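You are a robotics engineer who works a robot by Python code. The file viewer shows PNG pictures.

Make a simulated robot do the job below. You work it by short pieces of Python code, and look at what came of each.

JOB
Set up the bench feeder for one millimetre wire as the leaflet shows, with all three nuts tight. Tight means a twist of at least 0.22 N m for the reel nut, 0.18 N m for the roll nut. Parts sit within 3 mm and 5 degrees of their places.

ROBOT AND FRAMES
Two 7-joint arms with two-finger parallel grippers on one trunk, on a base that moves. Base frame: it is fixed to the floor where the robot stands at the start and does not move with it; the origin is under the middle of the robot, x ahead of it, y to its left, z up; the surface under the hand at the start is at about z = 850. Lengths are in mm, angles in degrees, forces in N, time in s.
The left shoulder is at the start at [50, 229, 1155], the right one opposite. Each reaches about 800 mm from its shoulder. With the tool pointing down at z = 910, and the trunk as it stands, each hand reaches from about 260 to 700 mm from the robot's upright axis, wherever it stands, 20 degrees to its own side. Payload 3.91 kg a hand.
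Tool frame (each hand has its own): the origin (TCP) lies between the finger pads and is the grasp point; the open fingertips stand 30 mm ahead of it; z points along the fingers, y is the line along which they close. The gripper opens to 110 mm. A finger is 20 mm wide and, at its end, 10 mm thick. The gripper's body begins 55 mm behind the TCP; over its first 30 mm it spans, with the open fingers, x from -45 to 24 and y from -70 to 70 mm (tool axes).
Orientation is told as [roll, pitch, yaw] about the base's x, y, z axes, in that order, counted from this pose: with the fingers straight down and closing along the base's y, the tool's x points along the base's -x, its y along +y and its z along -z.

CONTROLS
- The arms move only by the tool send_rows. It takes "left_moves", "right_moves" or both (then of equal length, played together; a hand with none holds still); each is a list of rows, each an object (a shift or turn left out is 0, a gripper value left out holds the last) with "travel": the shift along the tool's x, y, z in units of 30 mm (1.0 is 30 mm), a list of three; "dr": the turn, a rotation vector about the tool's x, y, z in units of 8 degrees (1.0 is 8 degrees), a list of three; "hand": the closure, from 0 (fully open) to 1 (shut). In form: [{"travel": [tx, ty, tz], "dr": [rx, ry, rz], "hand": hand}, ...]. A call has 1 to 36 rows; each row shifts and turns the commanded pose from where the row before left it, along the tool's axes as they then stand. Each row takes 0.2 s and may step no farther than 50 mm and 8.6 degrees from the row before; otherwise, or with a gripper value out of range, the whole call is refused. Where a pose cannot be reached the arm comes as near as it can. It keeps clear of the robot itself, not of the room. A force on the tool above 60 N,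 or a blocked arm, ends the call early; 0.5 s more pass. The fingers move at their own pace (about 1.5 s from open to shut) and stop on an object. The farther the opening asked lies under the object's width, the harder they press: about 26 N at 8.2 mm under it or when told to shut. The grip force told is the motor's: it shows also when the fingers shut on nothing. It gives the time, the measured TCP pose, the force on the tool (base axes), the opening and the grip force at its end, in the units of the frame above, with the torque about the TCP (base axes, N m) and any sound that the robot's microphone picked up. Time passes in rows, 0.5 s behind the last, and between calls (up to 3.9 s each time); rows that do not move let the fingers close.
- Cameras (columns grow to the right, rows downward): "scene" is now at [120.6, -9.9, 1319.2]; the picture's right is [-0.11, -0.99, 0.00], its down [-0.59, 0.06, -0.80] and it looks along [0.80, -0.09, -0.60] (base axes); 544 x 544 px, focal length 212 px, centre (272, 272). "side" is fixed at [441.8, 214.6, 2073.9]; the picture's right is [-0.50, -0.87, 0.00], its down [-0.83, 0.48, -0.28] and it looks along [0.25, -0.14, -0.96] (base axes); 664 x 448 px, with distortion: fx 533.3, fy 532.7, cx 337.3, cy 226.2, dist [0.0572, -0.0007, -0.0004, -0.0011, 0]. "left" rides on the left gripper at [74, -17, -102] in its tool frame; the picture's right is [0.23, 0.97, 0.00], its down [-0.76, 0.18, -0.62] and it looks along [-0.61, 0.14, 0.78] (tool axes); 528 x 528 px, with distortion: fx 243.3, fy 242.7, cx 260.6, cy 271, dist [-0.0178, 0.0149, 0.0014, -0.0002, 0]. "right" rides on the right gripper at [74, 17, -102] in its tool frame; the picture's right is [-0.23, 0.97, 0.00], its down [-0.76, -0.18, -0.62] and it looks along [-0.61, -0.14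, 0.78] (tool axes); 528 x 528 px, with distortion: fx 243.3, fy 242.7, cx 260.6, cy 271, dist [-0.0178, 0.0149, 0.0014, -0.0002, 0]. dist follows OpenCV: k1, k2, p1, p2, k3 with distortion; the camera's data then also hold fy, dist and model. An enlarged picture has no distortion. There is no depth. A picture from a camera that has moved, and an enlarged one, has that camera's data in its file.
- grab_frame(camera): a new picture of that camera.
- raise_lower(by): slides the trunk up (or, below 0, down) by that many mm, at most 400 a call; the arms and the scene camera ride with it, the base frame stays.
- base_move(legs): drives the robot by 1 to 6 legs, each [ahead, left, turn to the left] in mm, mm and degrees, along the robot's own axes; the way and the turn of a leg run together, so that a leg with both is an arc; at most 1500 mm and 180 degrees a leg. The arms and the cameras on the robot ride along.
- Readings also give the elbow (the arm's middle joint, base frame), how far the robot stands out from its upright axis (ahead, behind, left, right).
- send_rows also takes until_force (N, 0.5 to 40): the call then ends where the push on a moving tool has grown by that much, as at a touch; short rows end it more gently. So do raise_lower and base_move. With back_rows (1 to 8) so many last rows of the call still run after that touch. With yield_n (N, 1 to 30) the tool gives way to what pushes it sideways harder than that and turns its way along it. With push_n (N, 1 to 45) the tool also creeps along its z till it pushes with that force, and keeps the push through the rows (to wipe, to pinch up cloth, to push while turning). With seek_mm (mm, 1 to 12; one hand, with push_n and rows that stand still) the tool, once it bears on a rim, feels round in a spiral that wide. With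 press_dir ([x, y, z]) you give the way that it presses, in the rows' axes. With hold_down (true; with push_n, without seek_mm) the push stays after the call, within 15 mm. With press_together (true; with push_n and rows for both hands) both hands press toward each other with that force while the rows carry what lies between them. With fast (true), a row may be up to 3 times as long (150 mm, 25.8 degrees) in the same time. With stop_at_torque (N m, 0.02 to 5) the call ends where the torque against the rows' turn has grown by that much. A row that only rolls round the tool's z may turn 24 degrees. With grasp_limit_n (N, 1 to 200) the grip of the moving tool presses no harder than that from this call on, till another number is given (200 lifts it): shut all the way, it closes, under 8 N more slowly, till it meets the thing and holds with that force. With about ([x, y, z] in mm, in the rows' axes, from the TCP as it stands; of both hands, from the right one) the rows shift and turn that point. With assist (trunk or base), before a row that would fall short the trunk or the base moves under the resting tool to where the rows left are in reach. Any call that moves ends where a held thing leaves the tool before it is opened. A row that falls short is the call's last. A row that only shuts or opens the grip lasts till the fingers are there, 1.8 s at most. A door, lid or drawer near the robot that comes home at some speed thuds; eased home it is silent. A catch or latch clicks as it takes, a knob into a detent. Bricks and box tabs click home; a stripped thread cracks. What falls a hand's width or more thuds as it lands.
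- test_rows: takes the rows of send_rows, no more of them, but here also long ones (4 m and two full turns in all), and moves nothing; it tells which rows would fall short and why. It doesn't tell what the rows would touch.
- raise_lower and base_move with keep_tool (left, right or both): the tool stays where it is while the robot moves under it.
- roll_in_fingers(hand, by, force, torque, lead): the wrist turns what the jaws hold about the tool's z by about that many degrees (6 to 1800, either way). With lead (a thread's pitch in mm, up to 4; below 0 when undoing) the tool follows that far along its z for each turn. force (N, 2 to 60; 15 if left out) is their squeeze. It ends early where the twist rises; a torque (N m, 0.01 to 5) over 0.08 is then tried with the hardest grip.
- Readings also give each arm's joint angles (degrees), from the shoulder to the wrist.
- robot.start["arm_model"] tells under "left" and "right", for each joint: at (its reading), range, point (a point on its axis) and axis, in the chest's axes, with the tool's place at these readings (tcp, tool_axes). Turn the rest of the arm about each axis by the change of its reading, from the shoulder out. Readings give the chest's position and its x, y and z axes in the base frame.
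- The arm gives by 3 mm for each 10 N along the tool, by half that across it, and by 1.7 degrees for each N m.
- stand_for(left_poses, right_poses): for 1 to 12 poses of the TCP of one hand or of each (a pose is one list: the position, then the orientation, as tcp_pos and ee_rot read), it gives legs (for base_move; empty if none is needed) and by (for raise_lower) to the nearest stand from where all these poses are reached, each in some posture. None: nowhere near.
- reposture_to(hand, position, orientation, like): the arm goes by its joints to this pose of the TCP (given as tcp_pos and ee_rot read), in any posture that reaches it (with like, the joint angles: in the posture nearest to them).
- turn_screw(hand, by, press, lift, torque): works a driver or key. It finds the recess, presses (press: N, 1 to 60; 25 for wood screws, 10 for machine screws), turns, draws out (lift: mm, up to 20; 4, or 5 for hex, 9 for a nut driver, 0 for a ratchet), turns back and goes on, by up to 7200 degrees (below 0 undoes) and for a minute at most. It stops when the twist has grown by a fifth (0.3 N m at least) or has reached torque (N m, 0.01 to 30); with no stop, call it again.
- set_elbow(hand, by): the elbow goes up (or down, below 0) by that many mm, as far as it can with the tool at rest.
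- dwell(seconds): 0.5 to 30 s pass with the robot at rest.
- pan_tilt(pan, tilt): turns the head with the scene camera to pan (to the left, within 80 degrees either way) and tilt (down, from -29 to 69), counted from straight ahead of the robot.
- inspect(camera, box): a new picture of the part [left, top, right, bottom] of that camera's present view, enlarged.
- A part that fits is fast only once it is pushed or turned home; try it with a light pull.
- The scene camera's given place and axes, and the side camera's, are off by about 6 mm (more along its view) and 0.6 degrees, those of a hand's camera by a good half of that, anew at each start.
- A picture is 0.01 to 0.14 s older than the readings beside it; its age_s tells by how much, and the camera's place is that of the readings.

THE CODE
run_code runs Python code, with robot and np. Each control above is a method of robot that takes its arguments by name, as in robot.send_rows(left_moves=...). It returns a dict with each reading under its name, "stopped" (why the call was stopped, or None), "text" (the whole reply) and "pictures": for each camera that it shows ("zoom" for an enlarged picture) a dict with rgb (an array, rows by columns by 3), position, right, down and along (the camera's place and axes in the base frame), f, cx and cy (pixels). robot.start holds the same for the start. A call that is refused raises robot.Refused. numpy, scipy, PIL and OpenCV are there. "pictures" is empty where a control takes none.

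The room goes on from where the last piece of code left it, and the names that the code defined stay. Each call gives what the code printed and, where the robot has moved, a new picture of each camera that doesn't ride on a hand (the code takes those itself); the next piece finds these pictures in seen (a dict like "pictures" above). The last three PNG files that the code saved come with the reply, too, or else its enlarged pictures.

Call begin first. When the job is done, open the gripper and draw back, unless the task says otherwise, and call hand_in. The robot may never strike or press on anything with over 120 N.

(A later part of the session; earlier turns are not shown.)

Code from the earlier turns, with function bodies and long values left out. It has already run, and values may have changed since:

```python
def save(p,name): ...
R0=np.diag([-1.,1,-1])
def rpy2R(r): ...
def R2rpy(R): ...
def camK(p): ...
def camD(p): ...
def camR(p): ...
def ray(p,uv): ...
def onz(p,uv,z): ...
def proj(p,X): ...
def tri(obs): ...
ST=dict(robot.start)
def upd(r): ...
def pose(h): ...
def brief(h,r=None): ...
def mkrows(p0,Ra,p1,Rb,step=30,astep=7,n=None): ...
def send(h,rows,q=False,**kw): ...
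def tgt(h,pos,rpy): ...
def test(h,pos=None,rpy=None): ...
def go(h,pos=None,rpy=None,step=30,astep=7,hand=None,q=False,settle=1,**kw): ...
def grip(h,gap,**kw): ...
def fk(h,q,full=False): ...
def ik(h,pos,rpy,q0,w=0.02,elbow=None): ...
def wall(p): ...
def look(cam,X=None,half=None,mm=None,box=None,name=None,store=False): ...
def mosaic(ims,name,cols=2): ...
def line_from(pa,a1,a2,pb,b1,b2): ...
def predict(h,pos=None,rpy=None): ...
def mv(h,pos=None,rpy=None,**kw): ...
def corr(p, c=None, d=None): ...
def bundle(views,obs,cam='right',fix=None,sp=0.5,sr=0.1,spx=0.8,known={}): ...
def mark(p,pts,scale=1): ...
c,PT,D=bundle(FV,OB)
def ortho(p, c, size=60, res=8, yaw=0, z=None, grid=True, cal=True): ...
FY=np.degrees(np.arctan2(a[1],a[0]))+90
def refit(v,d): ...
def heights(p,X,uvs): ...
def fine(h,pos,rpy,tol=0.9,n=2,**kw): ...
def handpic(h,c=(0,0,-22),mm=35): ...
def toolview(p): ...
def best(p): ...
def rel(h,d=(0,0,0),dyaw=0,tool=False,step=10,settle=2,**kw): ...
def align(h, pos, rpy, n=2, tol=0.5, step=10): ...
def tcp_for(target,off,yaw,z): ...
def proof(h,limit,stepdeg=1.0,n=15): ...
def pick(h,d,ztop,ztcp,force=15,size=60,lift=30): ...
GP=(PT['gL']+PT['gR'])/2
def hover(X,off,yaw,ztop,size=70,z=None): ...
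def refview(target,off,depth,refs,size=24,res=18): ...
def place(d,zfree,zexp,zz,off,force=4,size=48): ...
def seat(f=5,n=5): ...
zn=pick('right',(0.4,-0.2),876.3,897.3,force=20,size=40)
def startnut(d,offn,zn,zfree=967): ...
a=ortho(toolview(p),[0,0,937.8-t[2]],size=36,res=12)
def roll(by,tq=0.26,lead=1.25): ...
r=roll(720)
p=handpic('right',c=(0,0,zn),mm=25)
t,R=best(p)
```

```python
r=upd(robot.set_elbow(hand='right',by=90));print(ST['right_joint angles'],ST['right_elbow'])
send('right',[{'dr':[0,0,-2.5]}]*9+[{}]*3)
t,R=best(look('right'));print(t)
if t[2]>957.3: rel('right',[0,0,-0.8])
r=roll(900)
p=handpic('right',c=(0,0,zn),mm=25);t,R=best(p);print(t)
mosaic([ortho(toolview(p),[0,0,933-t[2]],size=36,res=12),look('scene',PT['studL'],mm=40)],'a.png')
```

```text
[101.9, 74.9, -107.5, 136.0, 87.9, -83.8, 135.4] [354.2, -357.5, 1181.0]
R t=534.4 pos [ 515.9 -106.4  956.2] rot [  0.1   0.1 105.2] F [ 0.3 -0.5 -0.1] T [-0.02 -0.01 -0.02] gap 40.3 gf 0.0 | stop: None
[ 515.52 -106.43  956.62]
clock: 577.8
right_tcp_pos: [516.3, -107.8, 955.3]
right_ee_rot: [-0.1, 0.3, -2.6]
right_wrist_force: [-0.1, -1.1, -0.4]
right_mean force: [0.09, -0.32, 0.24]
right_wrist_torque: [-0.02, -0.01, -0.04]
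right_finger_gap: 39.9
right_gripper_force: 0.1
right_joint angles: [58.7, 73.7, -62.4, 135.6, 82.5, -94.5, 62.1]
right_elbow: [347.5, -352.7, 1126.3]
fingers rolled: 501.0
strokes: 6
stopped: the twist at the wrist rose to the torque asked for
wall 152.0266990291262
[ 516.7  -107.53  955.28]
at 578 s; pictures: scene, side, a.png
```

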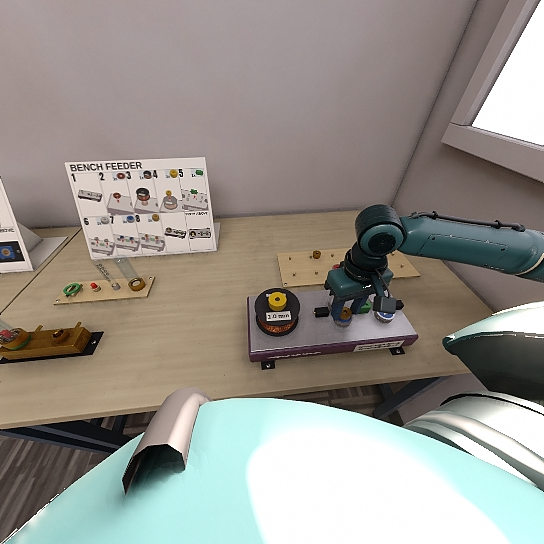

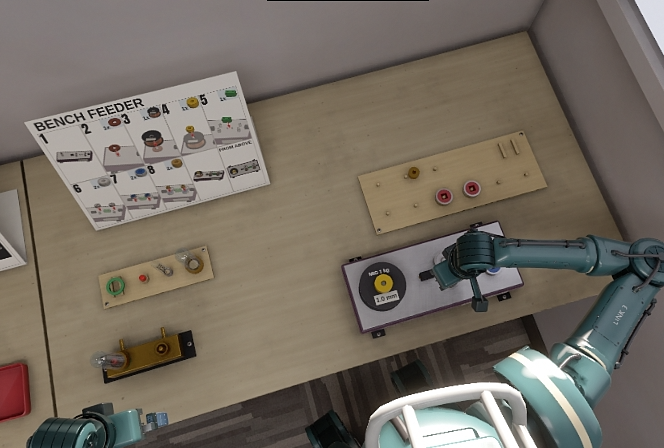

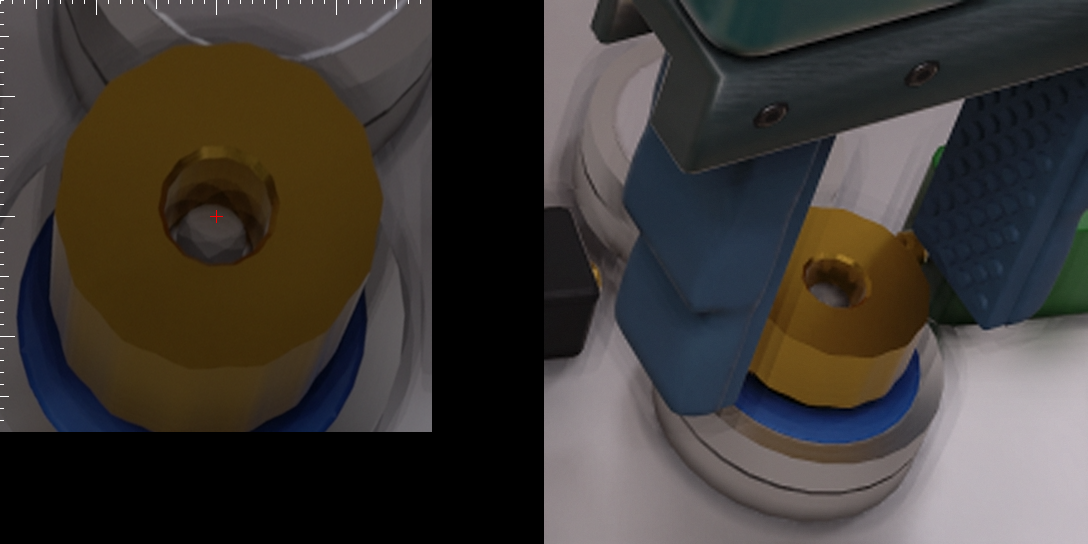

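```python
p0=p
out=proof('right',0.27,stepdeg=0.8)
grip('right',37)
p=handpic('right',c=(0,0,zn),mm=25)
mosaic([ortho(p0,PT['studL'],z=933,size=36,res=12,yaw=FY),ortho(p,PT['studL'],z=933,size=36,res=12,yaw=FY)],'b.png')
rel('right',[0,0,45],step=10)
r=upd(robot.set_elbow(hand='right',by=80));print(ST['right_joint angles'],ST['right_elbow'],ST['chest position'])
t=hover(PT['nutA'],(0,0),FY+90,876.3,size=50)
```

```text
R t=579.0 pos [ 516.3 -107.8  955.3] rot [-0.1  0.3 -2.6] F [-0.5  0.5  0.6] T [ 0.   -0.01 -0.02] gap 26.1 gf 25.8 | stop: None
[(-2.7, 0.21, 26.1), (-3.4, 0.31, 26.1), (-4.2, 0.29, 26.1)]
R t=581.3 pos [ 516.3 -107.8  955.3] rot [ 0.   0.5 -5. ] F [-0.4 -0.5 -0.1] T [0.01 0.03 0.01] gap 36.7 gf 0.0 | stop: None
R t=582.9 pos [ 517.2 -106.4 1000.9] rot [ 0.   0.4 -5. ] F [-0.2  0.7 -0.5] T [ 0.01 -0.02  0.04] gap 36.7 gf 0.1 | stop: None
[119.6, 73.7, -115.9, 135.6, 97.8, -86.5, 64.6] [351.9, -356.0, 1208.7] [205.2, 165.6, 1165.3]
at [ 779.26 -187.66  918.37] [ 0.09 -0.28 75.57]
[97.0, 42.7, -112.9, 63.0, 103.3, -76.3, -58.0] [494.1, -257.1, 1171.8] 279.71310679611645
at 590 s; pictures: scene, side, b.png, a.png
```

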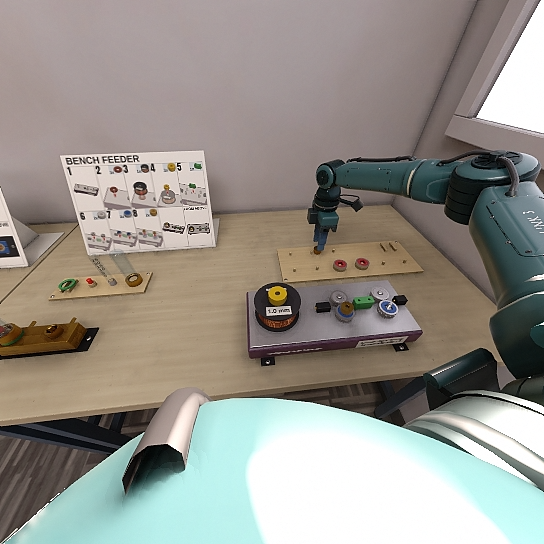

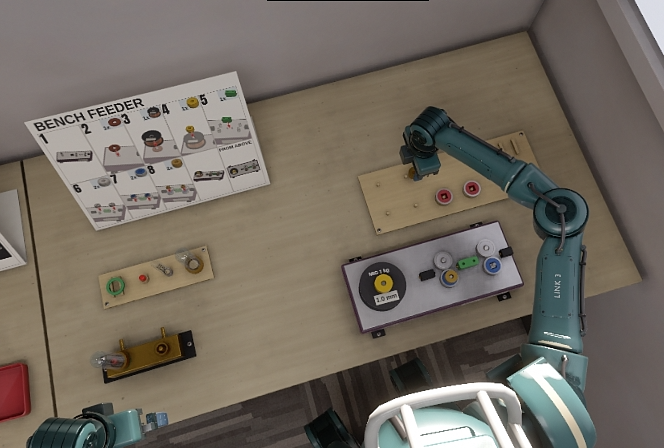

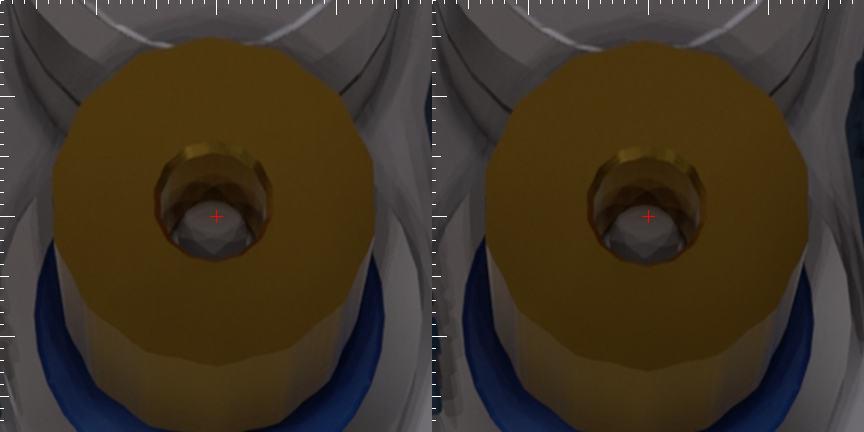

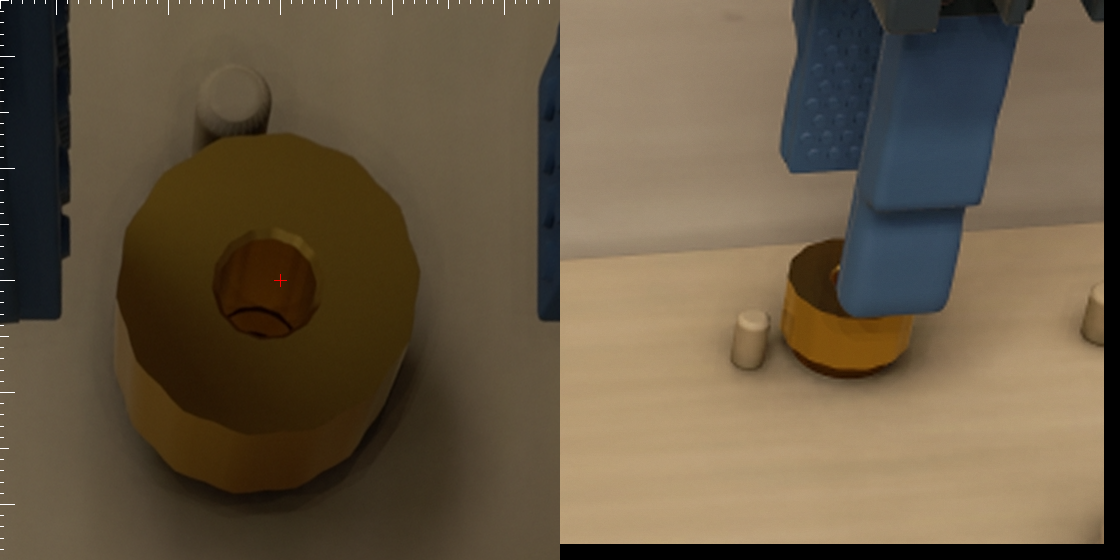

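```python
rel('right',[-0.35,1.0,0],dyaw=-6.5,tool=True,q=True)
zn=pick('right',(0,0),876.3,897.0,force=20,size=40)
if zn is not None and 24<ST['right_finger_gap']<29:
    mv('right',[760,-188,1000],[0,0,FY+90],step=20)
    mv('right',tcp_for(PT['studR'],(0,0),150,1000),[0,0,150],step=20,settle=3)
    t,R=align('right',tcp_for(PT['studR'],(0,0),150,975),[0,0,150],n=2)
    print(ST['right_joint angles'],ST['right_elbow'],wall(ST['right_elbow']))
    q=handpic('right',c=(0,0,zn),mm=22)
    mosaic([ortho(toolview(q),[0,0,zn],size=36,res=12)]+refview(PT['studR'],(0,0),38,[PT['pinR'],PT['pinL']]),'b.png',3)
```

```text
R t=592.9 pos [ 777.9 -189.9  898. ] rot [ 0.1 -0.2 69.1] F [ 0.  -0.2  0.5] T [0.01 0.   0.  ] gap 36.7 gf 0.0 | stop: None
R t=594.5 pos [ 777.8 -189.9  898. ] rot [ 0.2 -0.2 69.1] F [-0.5  0.5  0.1] T [0.   0.01 0.  ] gap 24.9 gf 18.2 | stop: None
[ 777.29 -189.07  897.26] -21.00345923933446
R t=596.3 pos [ 778.  -188.7  927.5] rot [ 0.1 -0.2 69.1] F [ 1.4  0.4 -1.2] T [ 0.01 -0.04  0.  ] gap 24.9 gf 18.1 | stop: None
R t=597.5 pos [ 760.3 -189.3 1000.9] rot [-0.2  0.2 76.1] F [-0.1  0.3 -0.1] T [0.02 0.   0.01] gap 24.9 gf 17.8 | stop: None
R t=600.9 pos [ 491.7 -203.1  999.5] rot [ -0.2   0.2 149.6] F [-0.6 -0.9  0.1] T [-0.01 -0.02  0.01] gap 24.9 gf 18.1 | stop: None
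at [ 492.57 -206.15  975.61] [  0.37   0.2  150.31]
[108.6, 95.9, -105.5, 133.7, 90.4, -93.7, -112.3] [244.7, -370.2, 1145.9] 110.58398058252428
hand at [ 492.57 -206.15  975.61] wanted [ 491.76 -204.9   975.61] pose says shift (tool view) [ 1.33 -0.68  0.01]
at 603 s; pictures: scene, side, a.png, b.png
```

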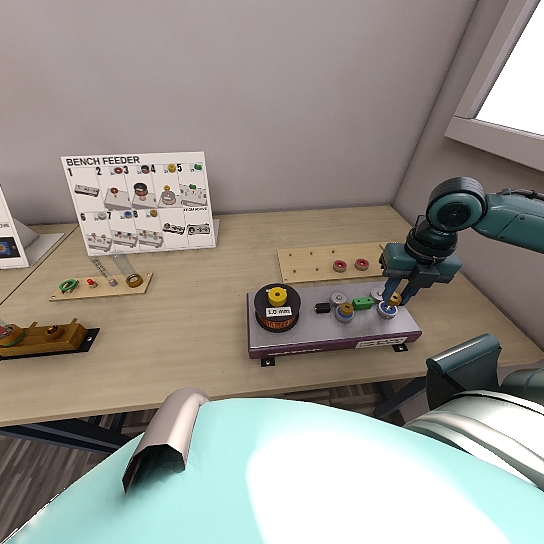

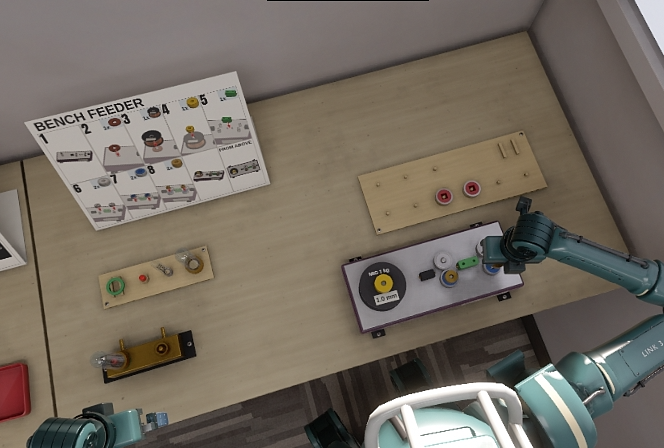

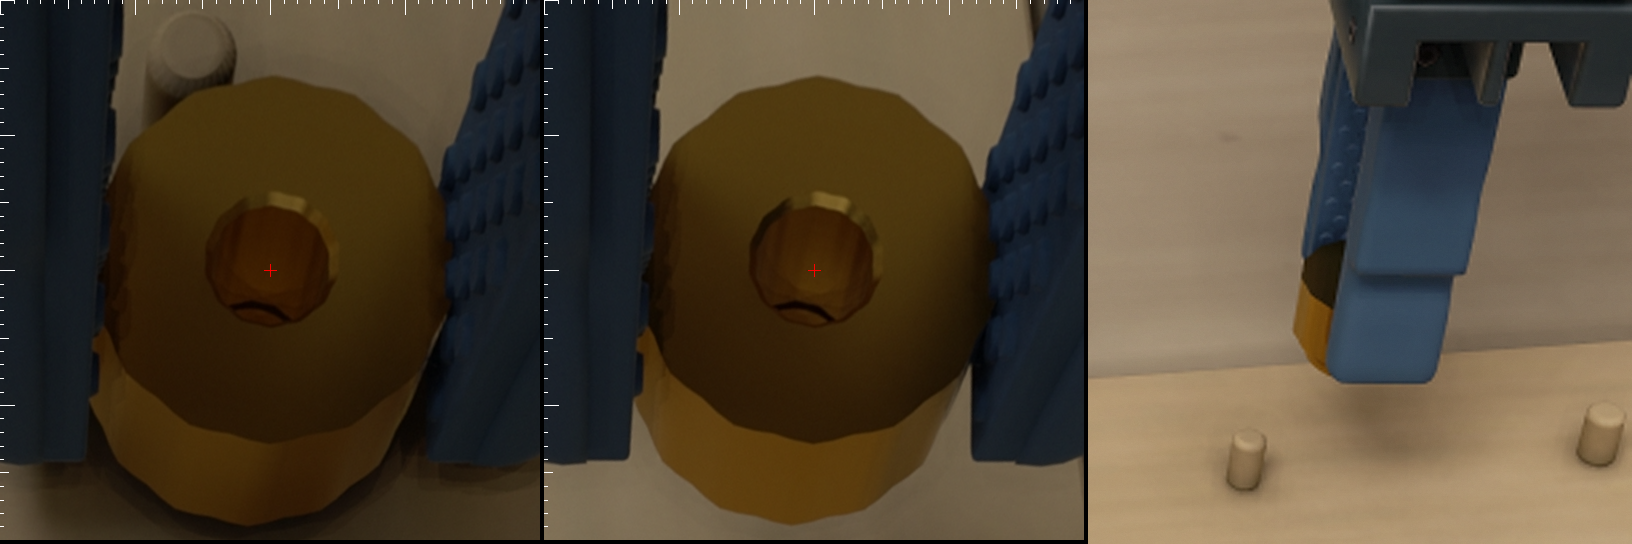

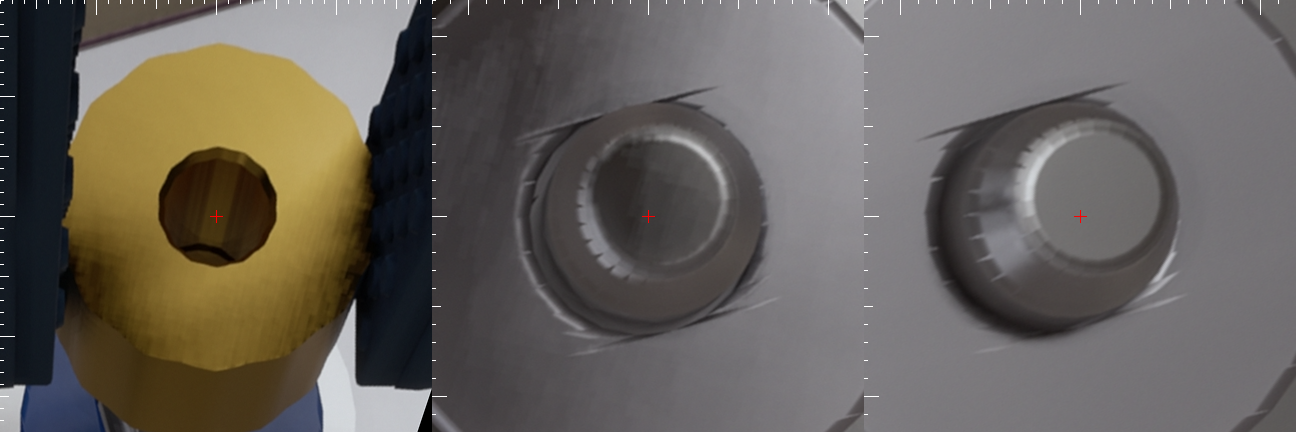

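```python
a,t=startnut((0.0,-0.4),(0.75,-0.1),zn,zfree=970)
print('nut top',t[2]+zn)
if t[2]+zn<941.5:
    r=send('right',[{'dr':[0,0,1.0]}]*31,push_n=4,stop_at_torque=0.12,about=[-0.75,-0.1,30]);print(ST['right_joint angles'],ST['right_elbow'],wall(ST['right_elbow']),[l for l in r['text'].split('\n') if 'sound' in l])
    t,R=best(look('right'));print('nut top',t[2]+zn);ntop=t[2]+zn
    if not r['stopped']:
        grip('right',35)
p=handpic('right',c=(0,0,zn),mm=22);t,R=best(p);print(t)
mosaic([a,ortho(toolview(p),[0,0,zn],size=36,res=12),look('scene',PT['studR'],mm=40)],'a.png',3)
```

```text
R t=606.8 pos [ 493.4 -204.9  959.4] rot [  0.4   0.2 150.3] F [ 1.6  1.5 -0.8] T [ 0.02 -0.02  0.01] gap 24.9 gf 17.6 | stop: stopped in row 12 (right hand): the force on the tool changed by as much as was asked; the commanded pose now lies on the row's line, as far along as the tool got
[ 492.62 -204.13  959.71]
R t=607.7 pos [ 493.4 -204.9  959.4] rot [  0.3   0.3 150.3] F [3.  0.8 4.1] T [0.08 0.01 0.  ] gap 24.9 gf 17.6 | stop: None
[ 492.33 -205.43  960.69]
nut top 939.6847583529504
R t=614.3 pos [ 493.3 -204.1  958.4] rot [ -0.1  -0.5 -98. ] F [ 2.3 -1.1  3.2] T [-0.01  0.06  0.03] gap 24.9 gf 17.5 | stop: None
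[90.9, 95.5, -91.7, 133.9, 89.0, -89.9, 136.2] [243.0, -371.8, 1152.8] 108.626213592233 []
nut top 937.6055706990703
R t=615.7 pos [ 493.4 -204.1  958.4] rot [ -0.2  -0.5 -98. ] F [ 0.  -0.9  1. ] T [ 0.03 -0.01  0.02] gap 35.0 gf 0.0 | stop: None
[ 493.09 -203.53  958.62]
at 616 s; pictures: scene, side, a.png
```

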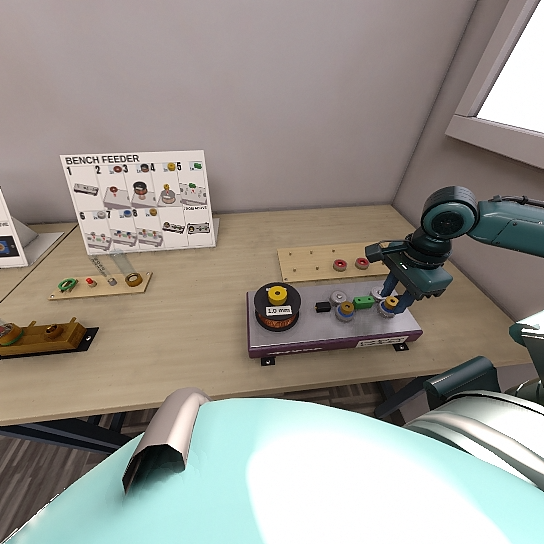

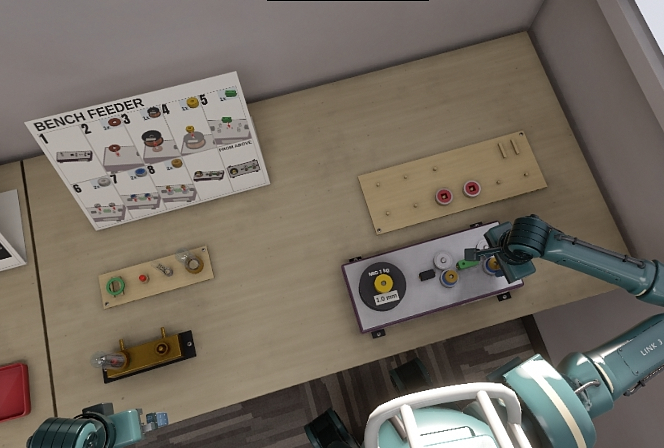

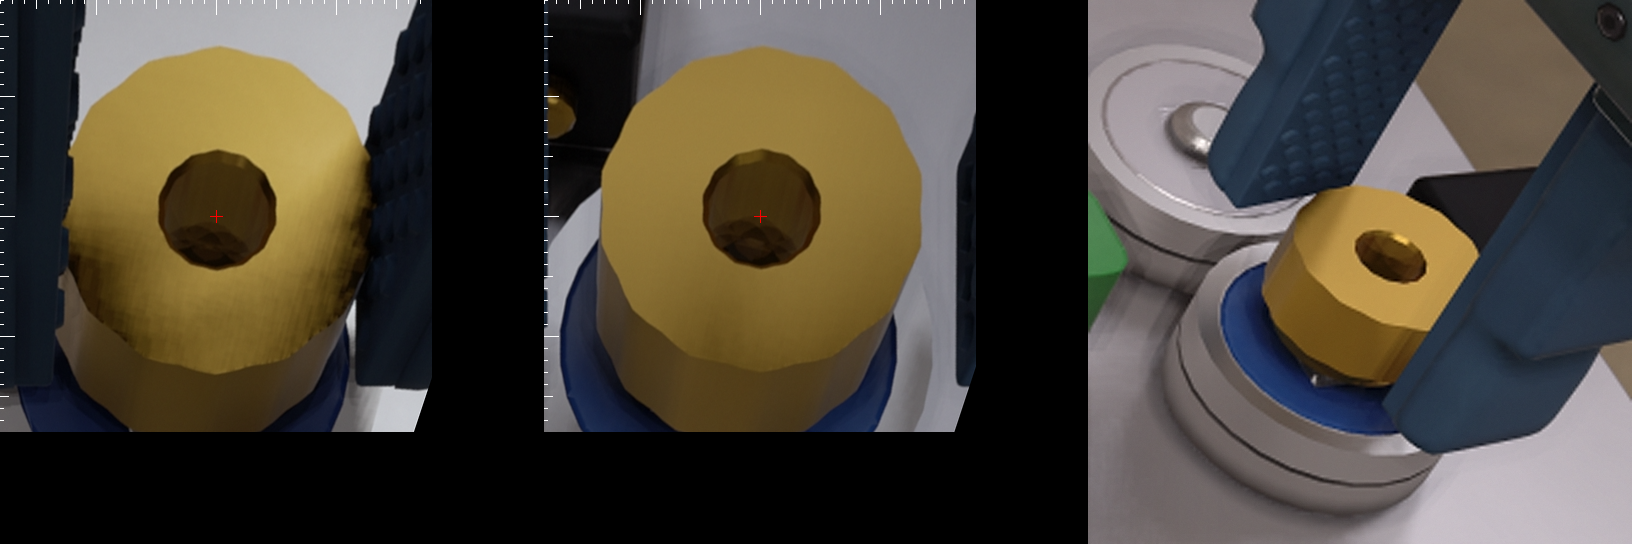

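```python
rel('right',[0.6,-0.1,1.0],tool=True)
send('right',[{'dr':[0,0,-2.5]}]*9+[{}]*3)
p=handpic('right',c=(0,0,zn),mm=22);t,R=best(p);print(t,ST['right_joint angles'],ST['right_elbow'])
mosaic([ortho(toolview(p),[0,0,937.7-t[2]],size=36,res=12)],'a.png',1)
```

```text
R t=616.4 pos [ 491.6 -204.8  958.5] rot [ -0.1  -0.5 -97.9] F [0.1 0.1 0.3] T [ 0.03 -0.03  0.  ] gap 35.0 gf 0.1 | stop: None
R t=618.9 pos [ 491.9 -204.9  958.6] rot [-0.3  0.6 82.1] F [-0.3 -0.8 -0.6] T [0.   0.04 0.02] gap 35.0 gf 0.0 | stop: None
[ 491.09 -204.62  957.91] [81.5, 95.9, -81.9, 134.1, 89.9, -89.3, -44.0] [245.2, -373.3, 1157.3]
at 619 s; pictures: scene, side, a.png
```

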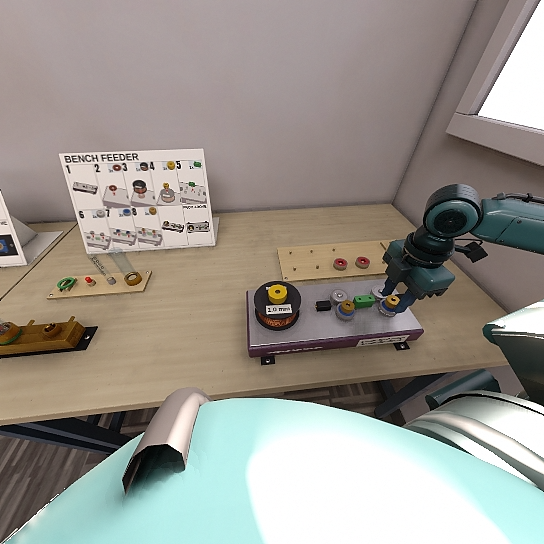

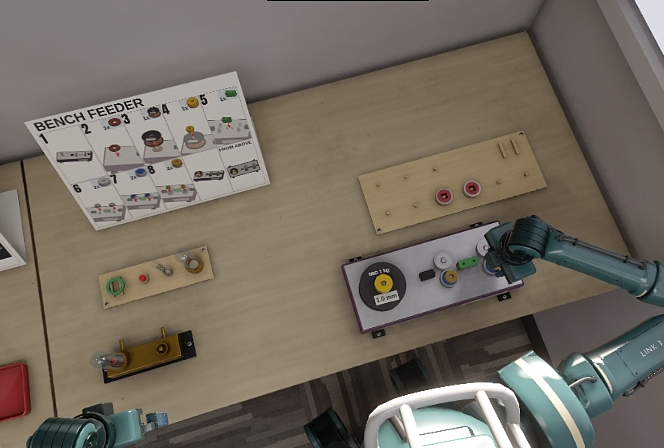

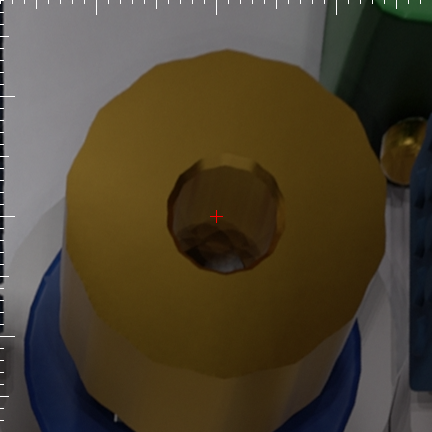

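```python
t,R=best(look('right'))
send('right',mkrows(t,R,t+R@R0@np.array([0.1,-0.6,1.2]),rpy2R([0,0,R2rpy(R)[2]]))+[{}]*3)
r=roll(720)
p=handpic('right',c=(0,0,zn),mm=25);t,R=best(p);print(t)
mosaic([ortho(toolview(p),[0,0,935.2-t[2]],size=36,res=12),look('scene',PT['studR'],mm=40)],'a.png')
```

```text
R t=619.8 pos [ 493.3 -203.7  958.9] rot [ 0.1 -0.2 82.1] F [0.1 0.3 0.6] T [-0.05 -0.02  0.02] gap 35.0 gf 0.0 | stop: None
clock: 657.6
right_tcp_pos: [492.3, -205.5, 957.0]
right_ee_rot: [0.5, 0.1, -98.5]
right_wrist_force: [0.7, -0.3, 0.6]
right_mean force: [-0.04, 0.21, -0.02]
right_wrist_torque: [0.01, 0.01, -0.02]
right_finger_gap: 40.4
right_gripper_force: 0.1
right_joint angles: [33.4, 100.6, -38.3, 134.0, 93.1, -80.3, 136.0]
right_elbow: [245.1, -369.7, 1196.7]
fingers rolled: 720.0
strokes: 5
wall 111.16456310679612
[ 491.85 -206.07  956.62]
at 658 s; pictures: scene, side, a.png
```

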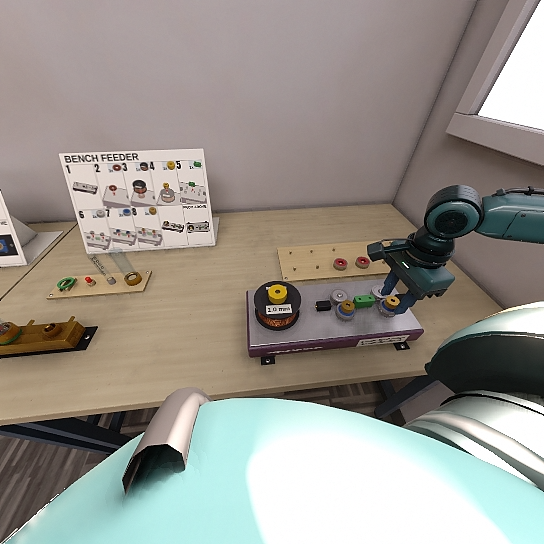

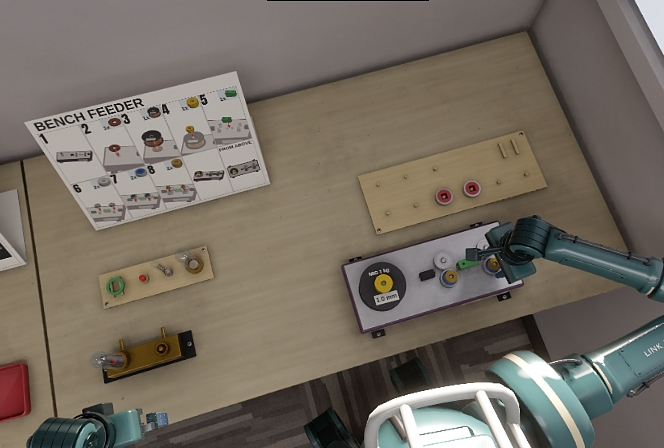

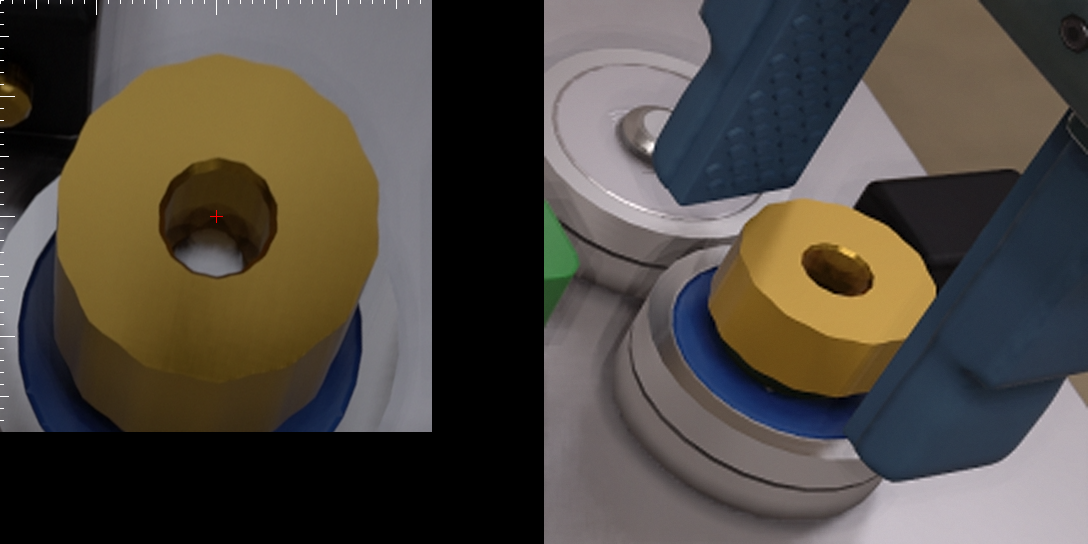

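```python
send('right',[{'dr':[0,0,-2.5]}]*9+[{}]*3)
t,R=best(look('right'));print(t)
r=roll(900)
p=handpic('right',c=(0,0,zn),mm=25);t,R=best(p);print(t)
a=ortho(toolview(p),[0,0,933-t[2]],size=36,res=12)
if 'rose to the torque' in r['text']:
    out=proof('right',0.27,stepdeg=0.8)
    grip('right',37)
p=handpic('right',c=(0,0,zn),mm=25);t,R=best(p)
mosaic([a,ortho(toolview(p),[0,0,933-t[2]],size=36,res=12),look('scene',PT['studR'],mm=40)],'a.png',3)
```

```text
R t=660.1 pos [ 492.5 -205.7  957.1] rot [-0.1 -0.3 81.4] F [-0.9  0.1 -0.2] T [-0.02  0.01  0.  ] gap 40.4 gf 0.0 | stop: None
[ 493.5  -204.93  957.  ]
clock: 705.2
right_tcp_pos: [492.3, -204.9, 954.1]
right_ee_rot: [0.2, -0.2, -49.8]
right_wrist_force: [0.0, -0.4, -0.3]
right_mean force: [-0.08, 0.17, 0.06]
right_wrist_torque: [-0.01, 0.01, 0.04]
right_finger_gap: 40.3
right_gripper_force: 0.1
right_joint angles: [23.0, 103.3, -30.0, 134.0, 94.2, -76.8, 87.1]
right_elbow: [247.4, -365.4, 1210.7]
fingers rolled: 528.0
strokes: 6
stopped: the twist at the wrist rose to the torque asked for
wall 115.88640776699032
[ 492.64 -205.23  954.87]
R t=706.6 pos [ 492.3 -205.   954.1] rot [  0.2  -0.2 -49.8] F [-0.1 -1.4 -0.7] T [0.01 0.04 0.01] gap 25.1 gf 26.2 | stop: None
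[(-49.8, 0.22, 25.1), (-50.5, 0.28, 25.1), (-51.3, 0.35, 25.1)]
R t=709.0 pos [ 492.3 -204.9  954. ] rot [  0.1  -0.2 -52. ] F [0.2 0.1 0.7] T [0.02 0.02 0.01] gap 37.2 gf 0.1 | stop: None
at 709 s; pictures: scene, side, a.png
```

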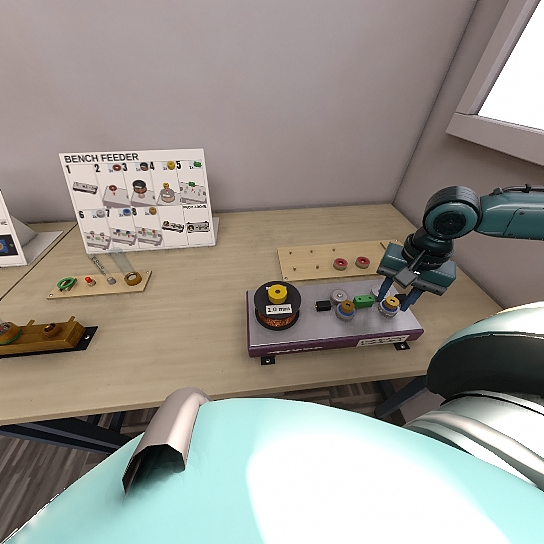

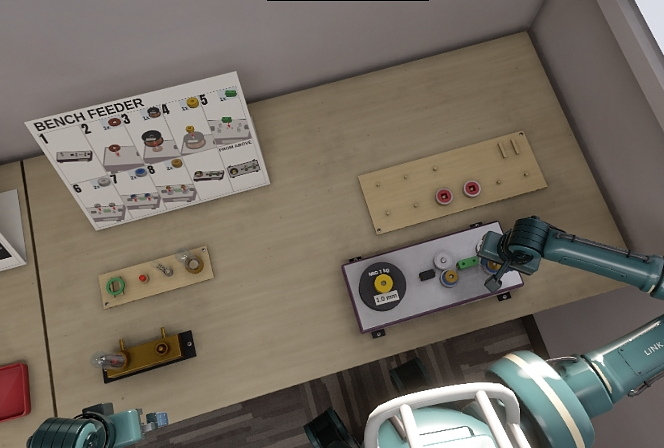

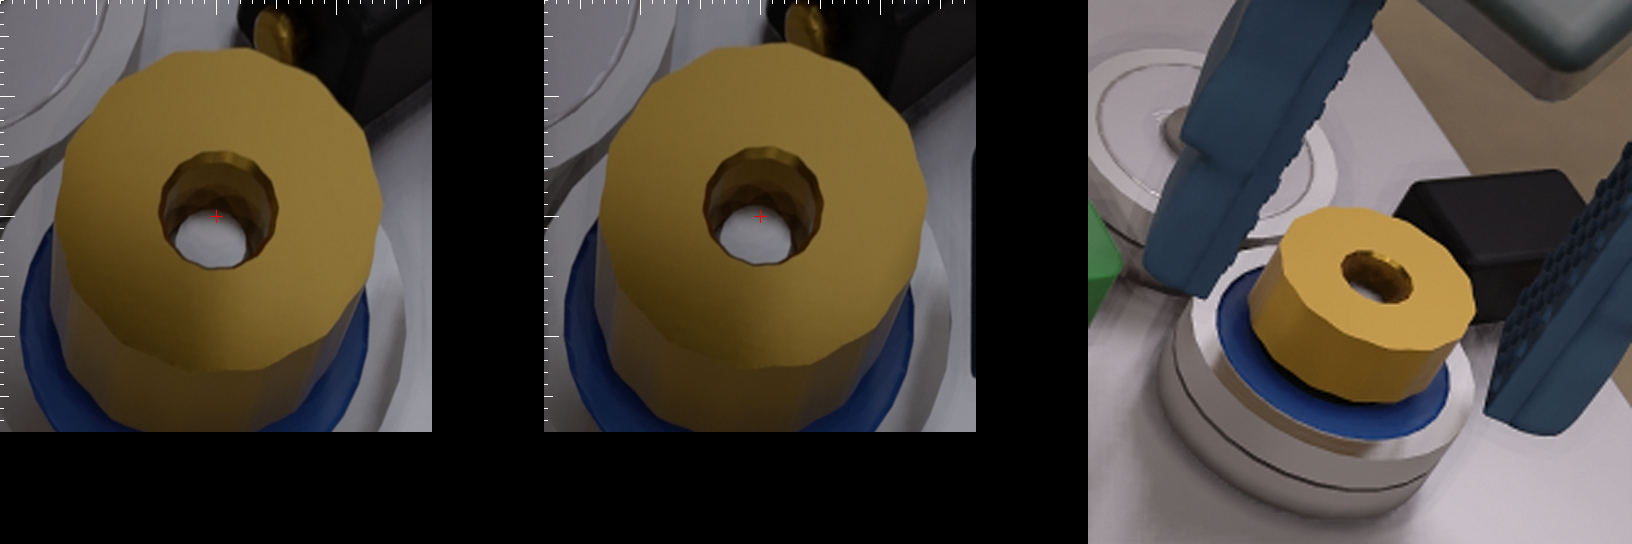

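```python
rel('right',[0,0,75],step=12)
print(predict('right',[560,-150,1030],[0,0,FY]))
mv('right',[555,-160,1030],[0,0,FY],hand=0,step=15,settle=6);print(ST['right_joint angles'],ST['right_elbow'])
r=upd(robot.set_elbow(hand='right',by=80));print(ST['right_joint angles'],ST['right_elbow'])
E1=look('right',GP,mm=115)
mosaic([ortho(E1,GP,z=916,size=220,res=4,yaw=FY)[200:680],ortho(E1,GP,z=933,size=220,res=4,yaw=FY)[200:680]],'a.png',1)
mv('right',[640,-260,1110],[0,0,FY],step=20,settle=3);print(ST['right_joint angles'],ST['right_elbow'],wall(ST['right_elbow']))
s=look('scene',[540,-90,915],mm=200,name='b.png')
s=look('side',box=[330,205,540,345],name='c.png')
```

```text
R t=710.9 pos [ 492.1 -203.6 1031. ] rot [  0.1  -0.4 -52.1] F [-1.2 -0.2 -0.7] T [0.01 0.02 0.01] gap 37.2 gf 0.1 | stop: None
(np.float64(146.00073128984982), np.float64(0.012694890524139725), array([-19.26, 122.51,  18.98, 123.35, 114.64, -71.15,  54.09]))
R t=713.4 pos [ 554.6 -160.2 1029.5] rot [  0.1  -0.1 -13.9] F [ 0.5  1.2 -0.2] T [-0.06  0.02  0.02] gap 109.9 gf 0.0 | stop: None
[50.0, 69.3, -30.5, 124.2, 90.7, -114.8, 61.9] [356.7, -347.5, 1092.0]
[96.1, 78.3, -84.0, 124.3, 97.8, -99.1, 60.6] [338.1, -360.9, 1170.3]
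R t=717.6 pos [ 639.6 -260.4 1110.2] rot [  0.1  -0.1 -13.9] F [0.1 0.2 0.1] T [ 0.02 -0.02  0.01] gap 109.9 gf 0.2 | stop: None
[104.3, 70.3, -82.3, 91.2, 95.6, -110.9, 36.2] [373.7, -349.6, 1190.3] 161.26844660194172
at 718 s; pictures: scene, side, a.png, b.png, c.png
```

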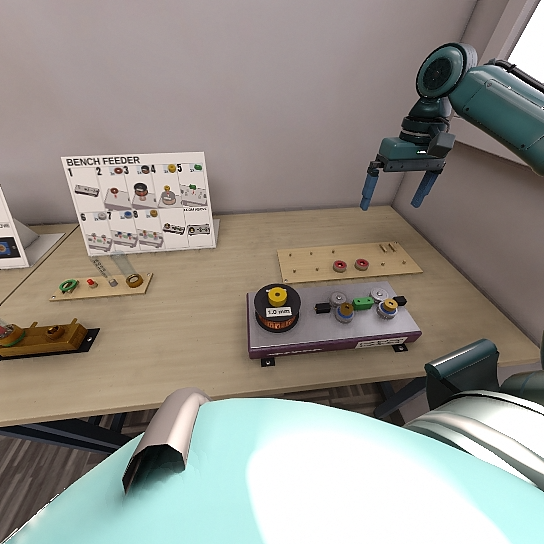

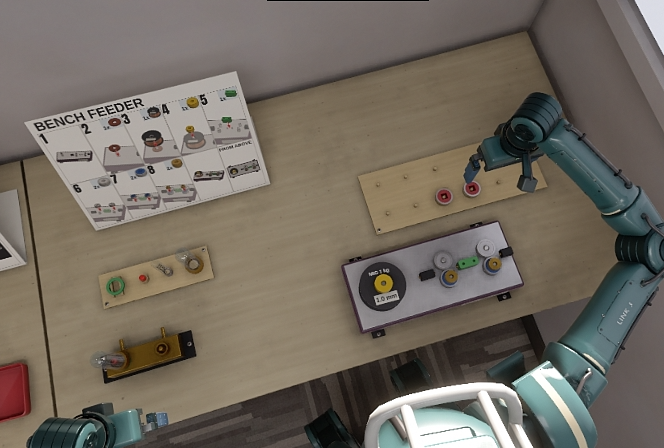

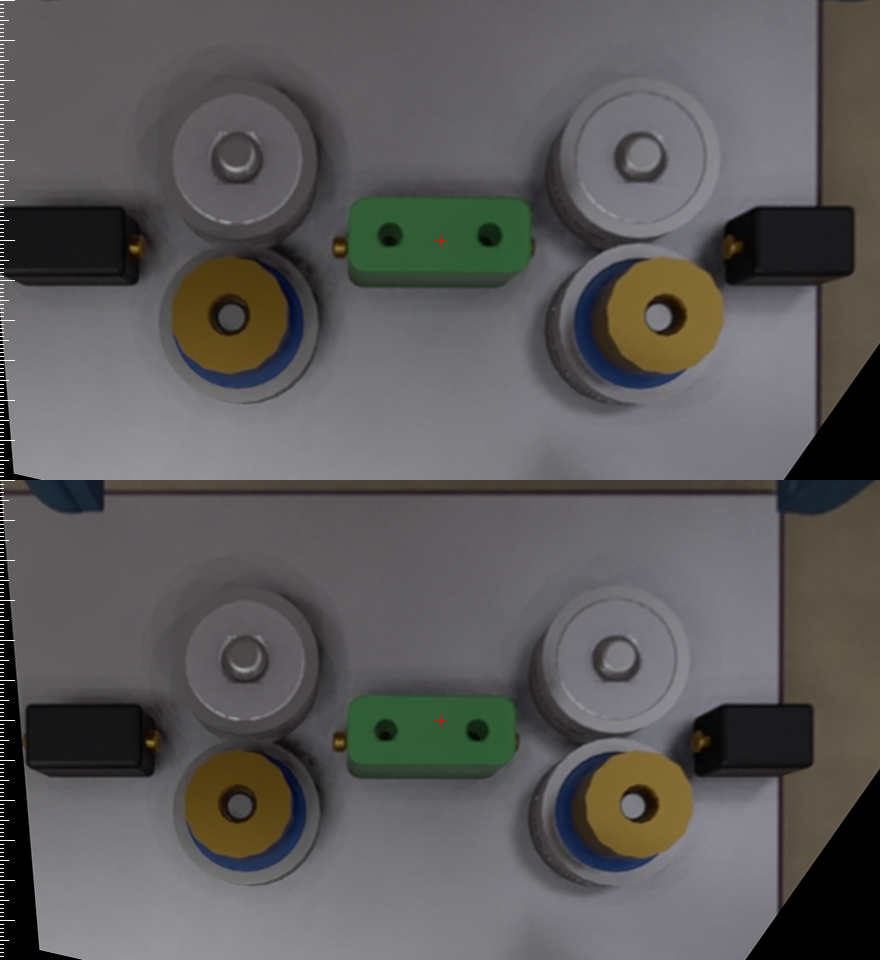

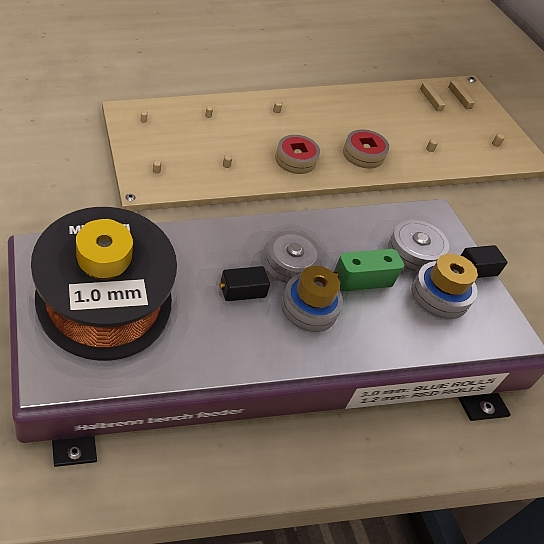

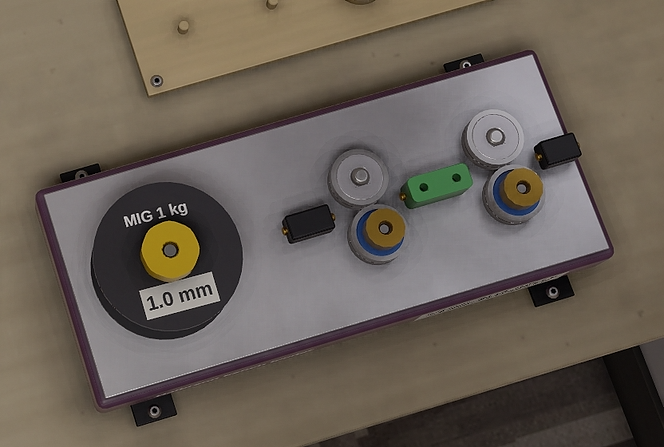

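Request:
hand_in()

```text
Handed in.
```

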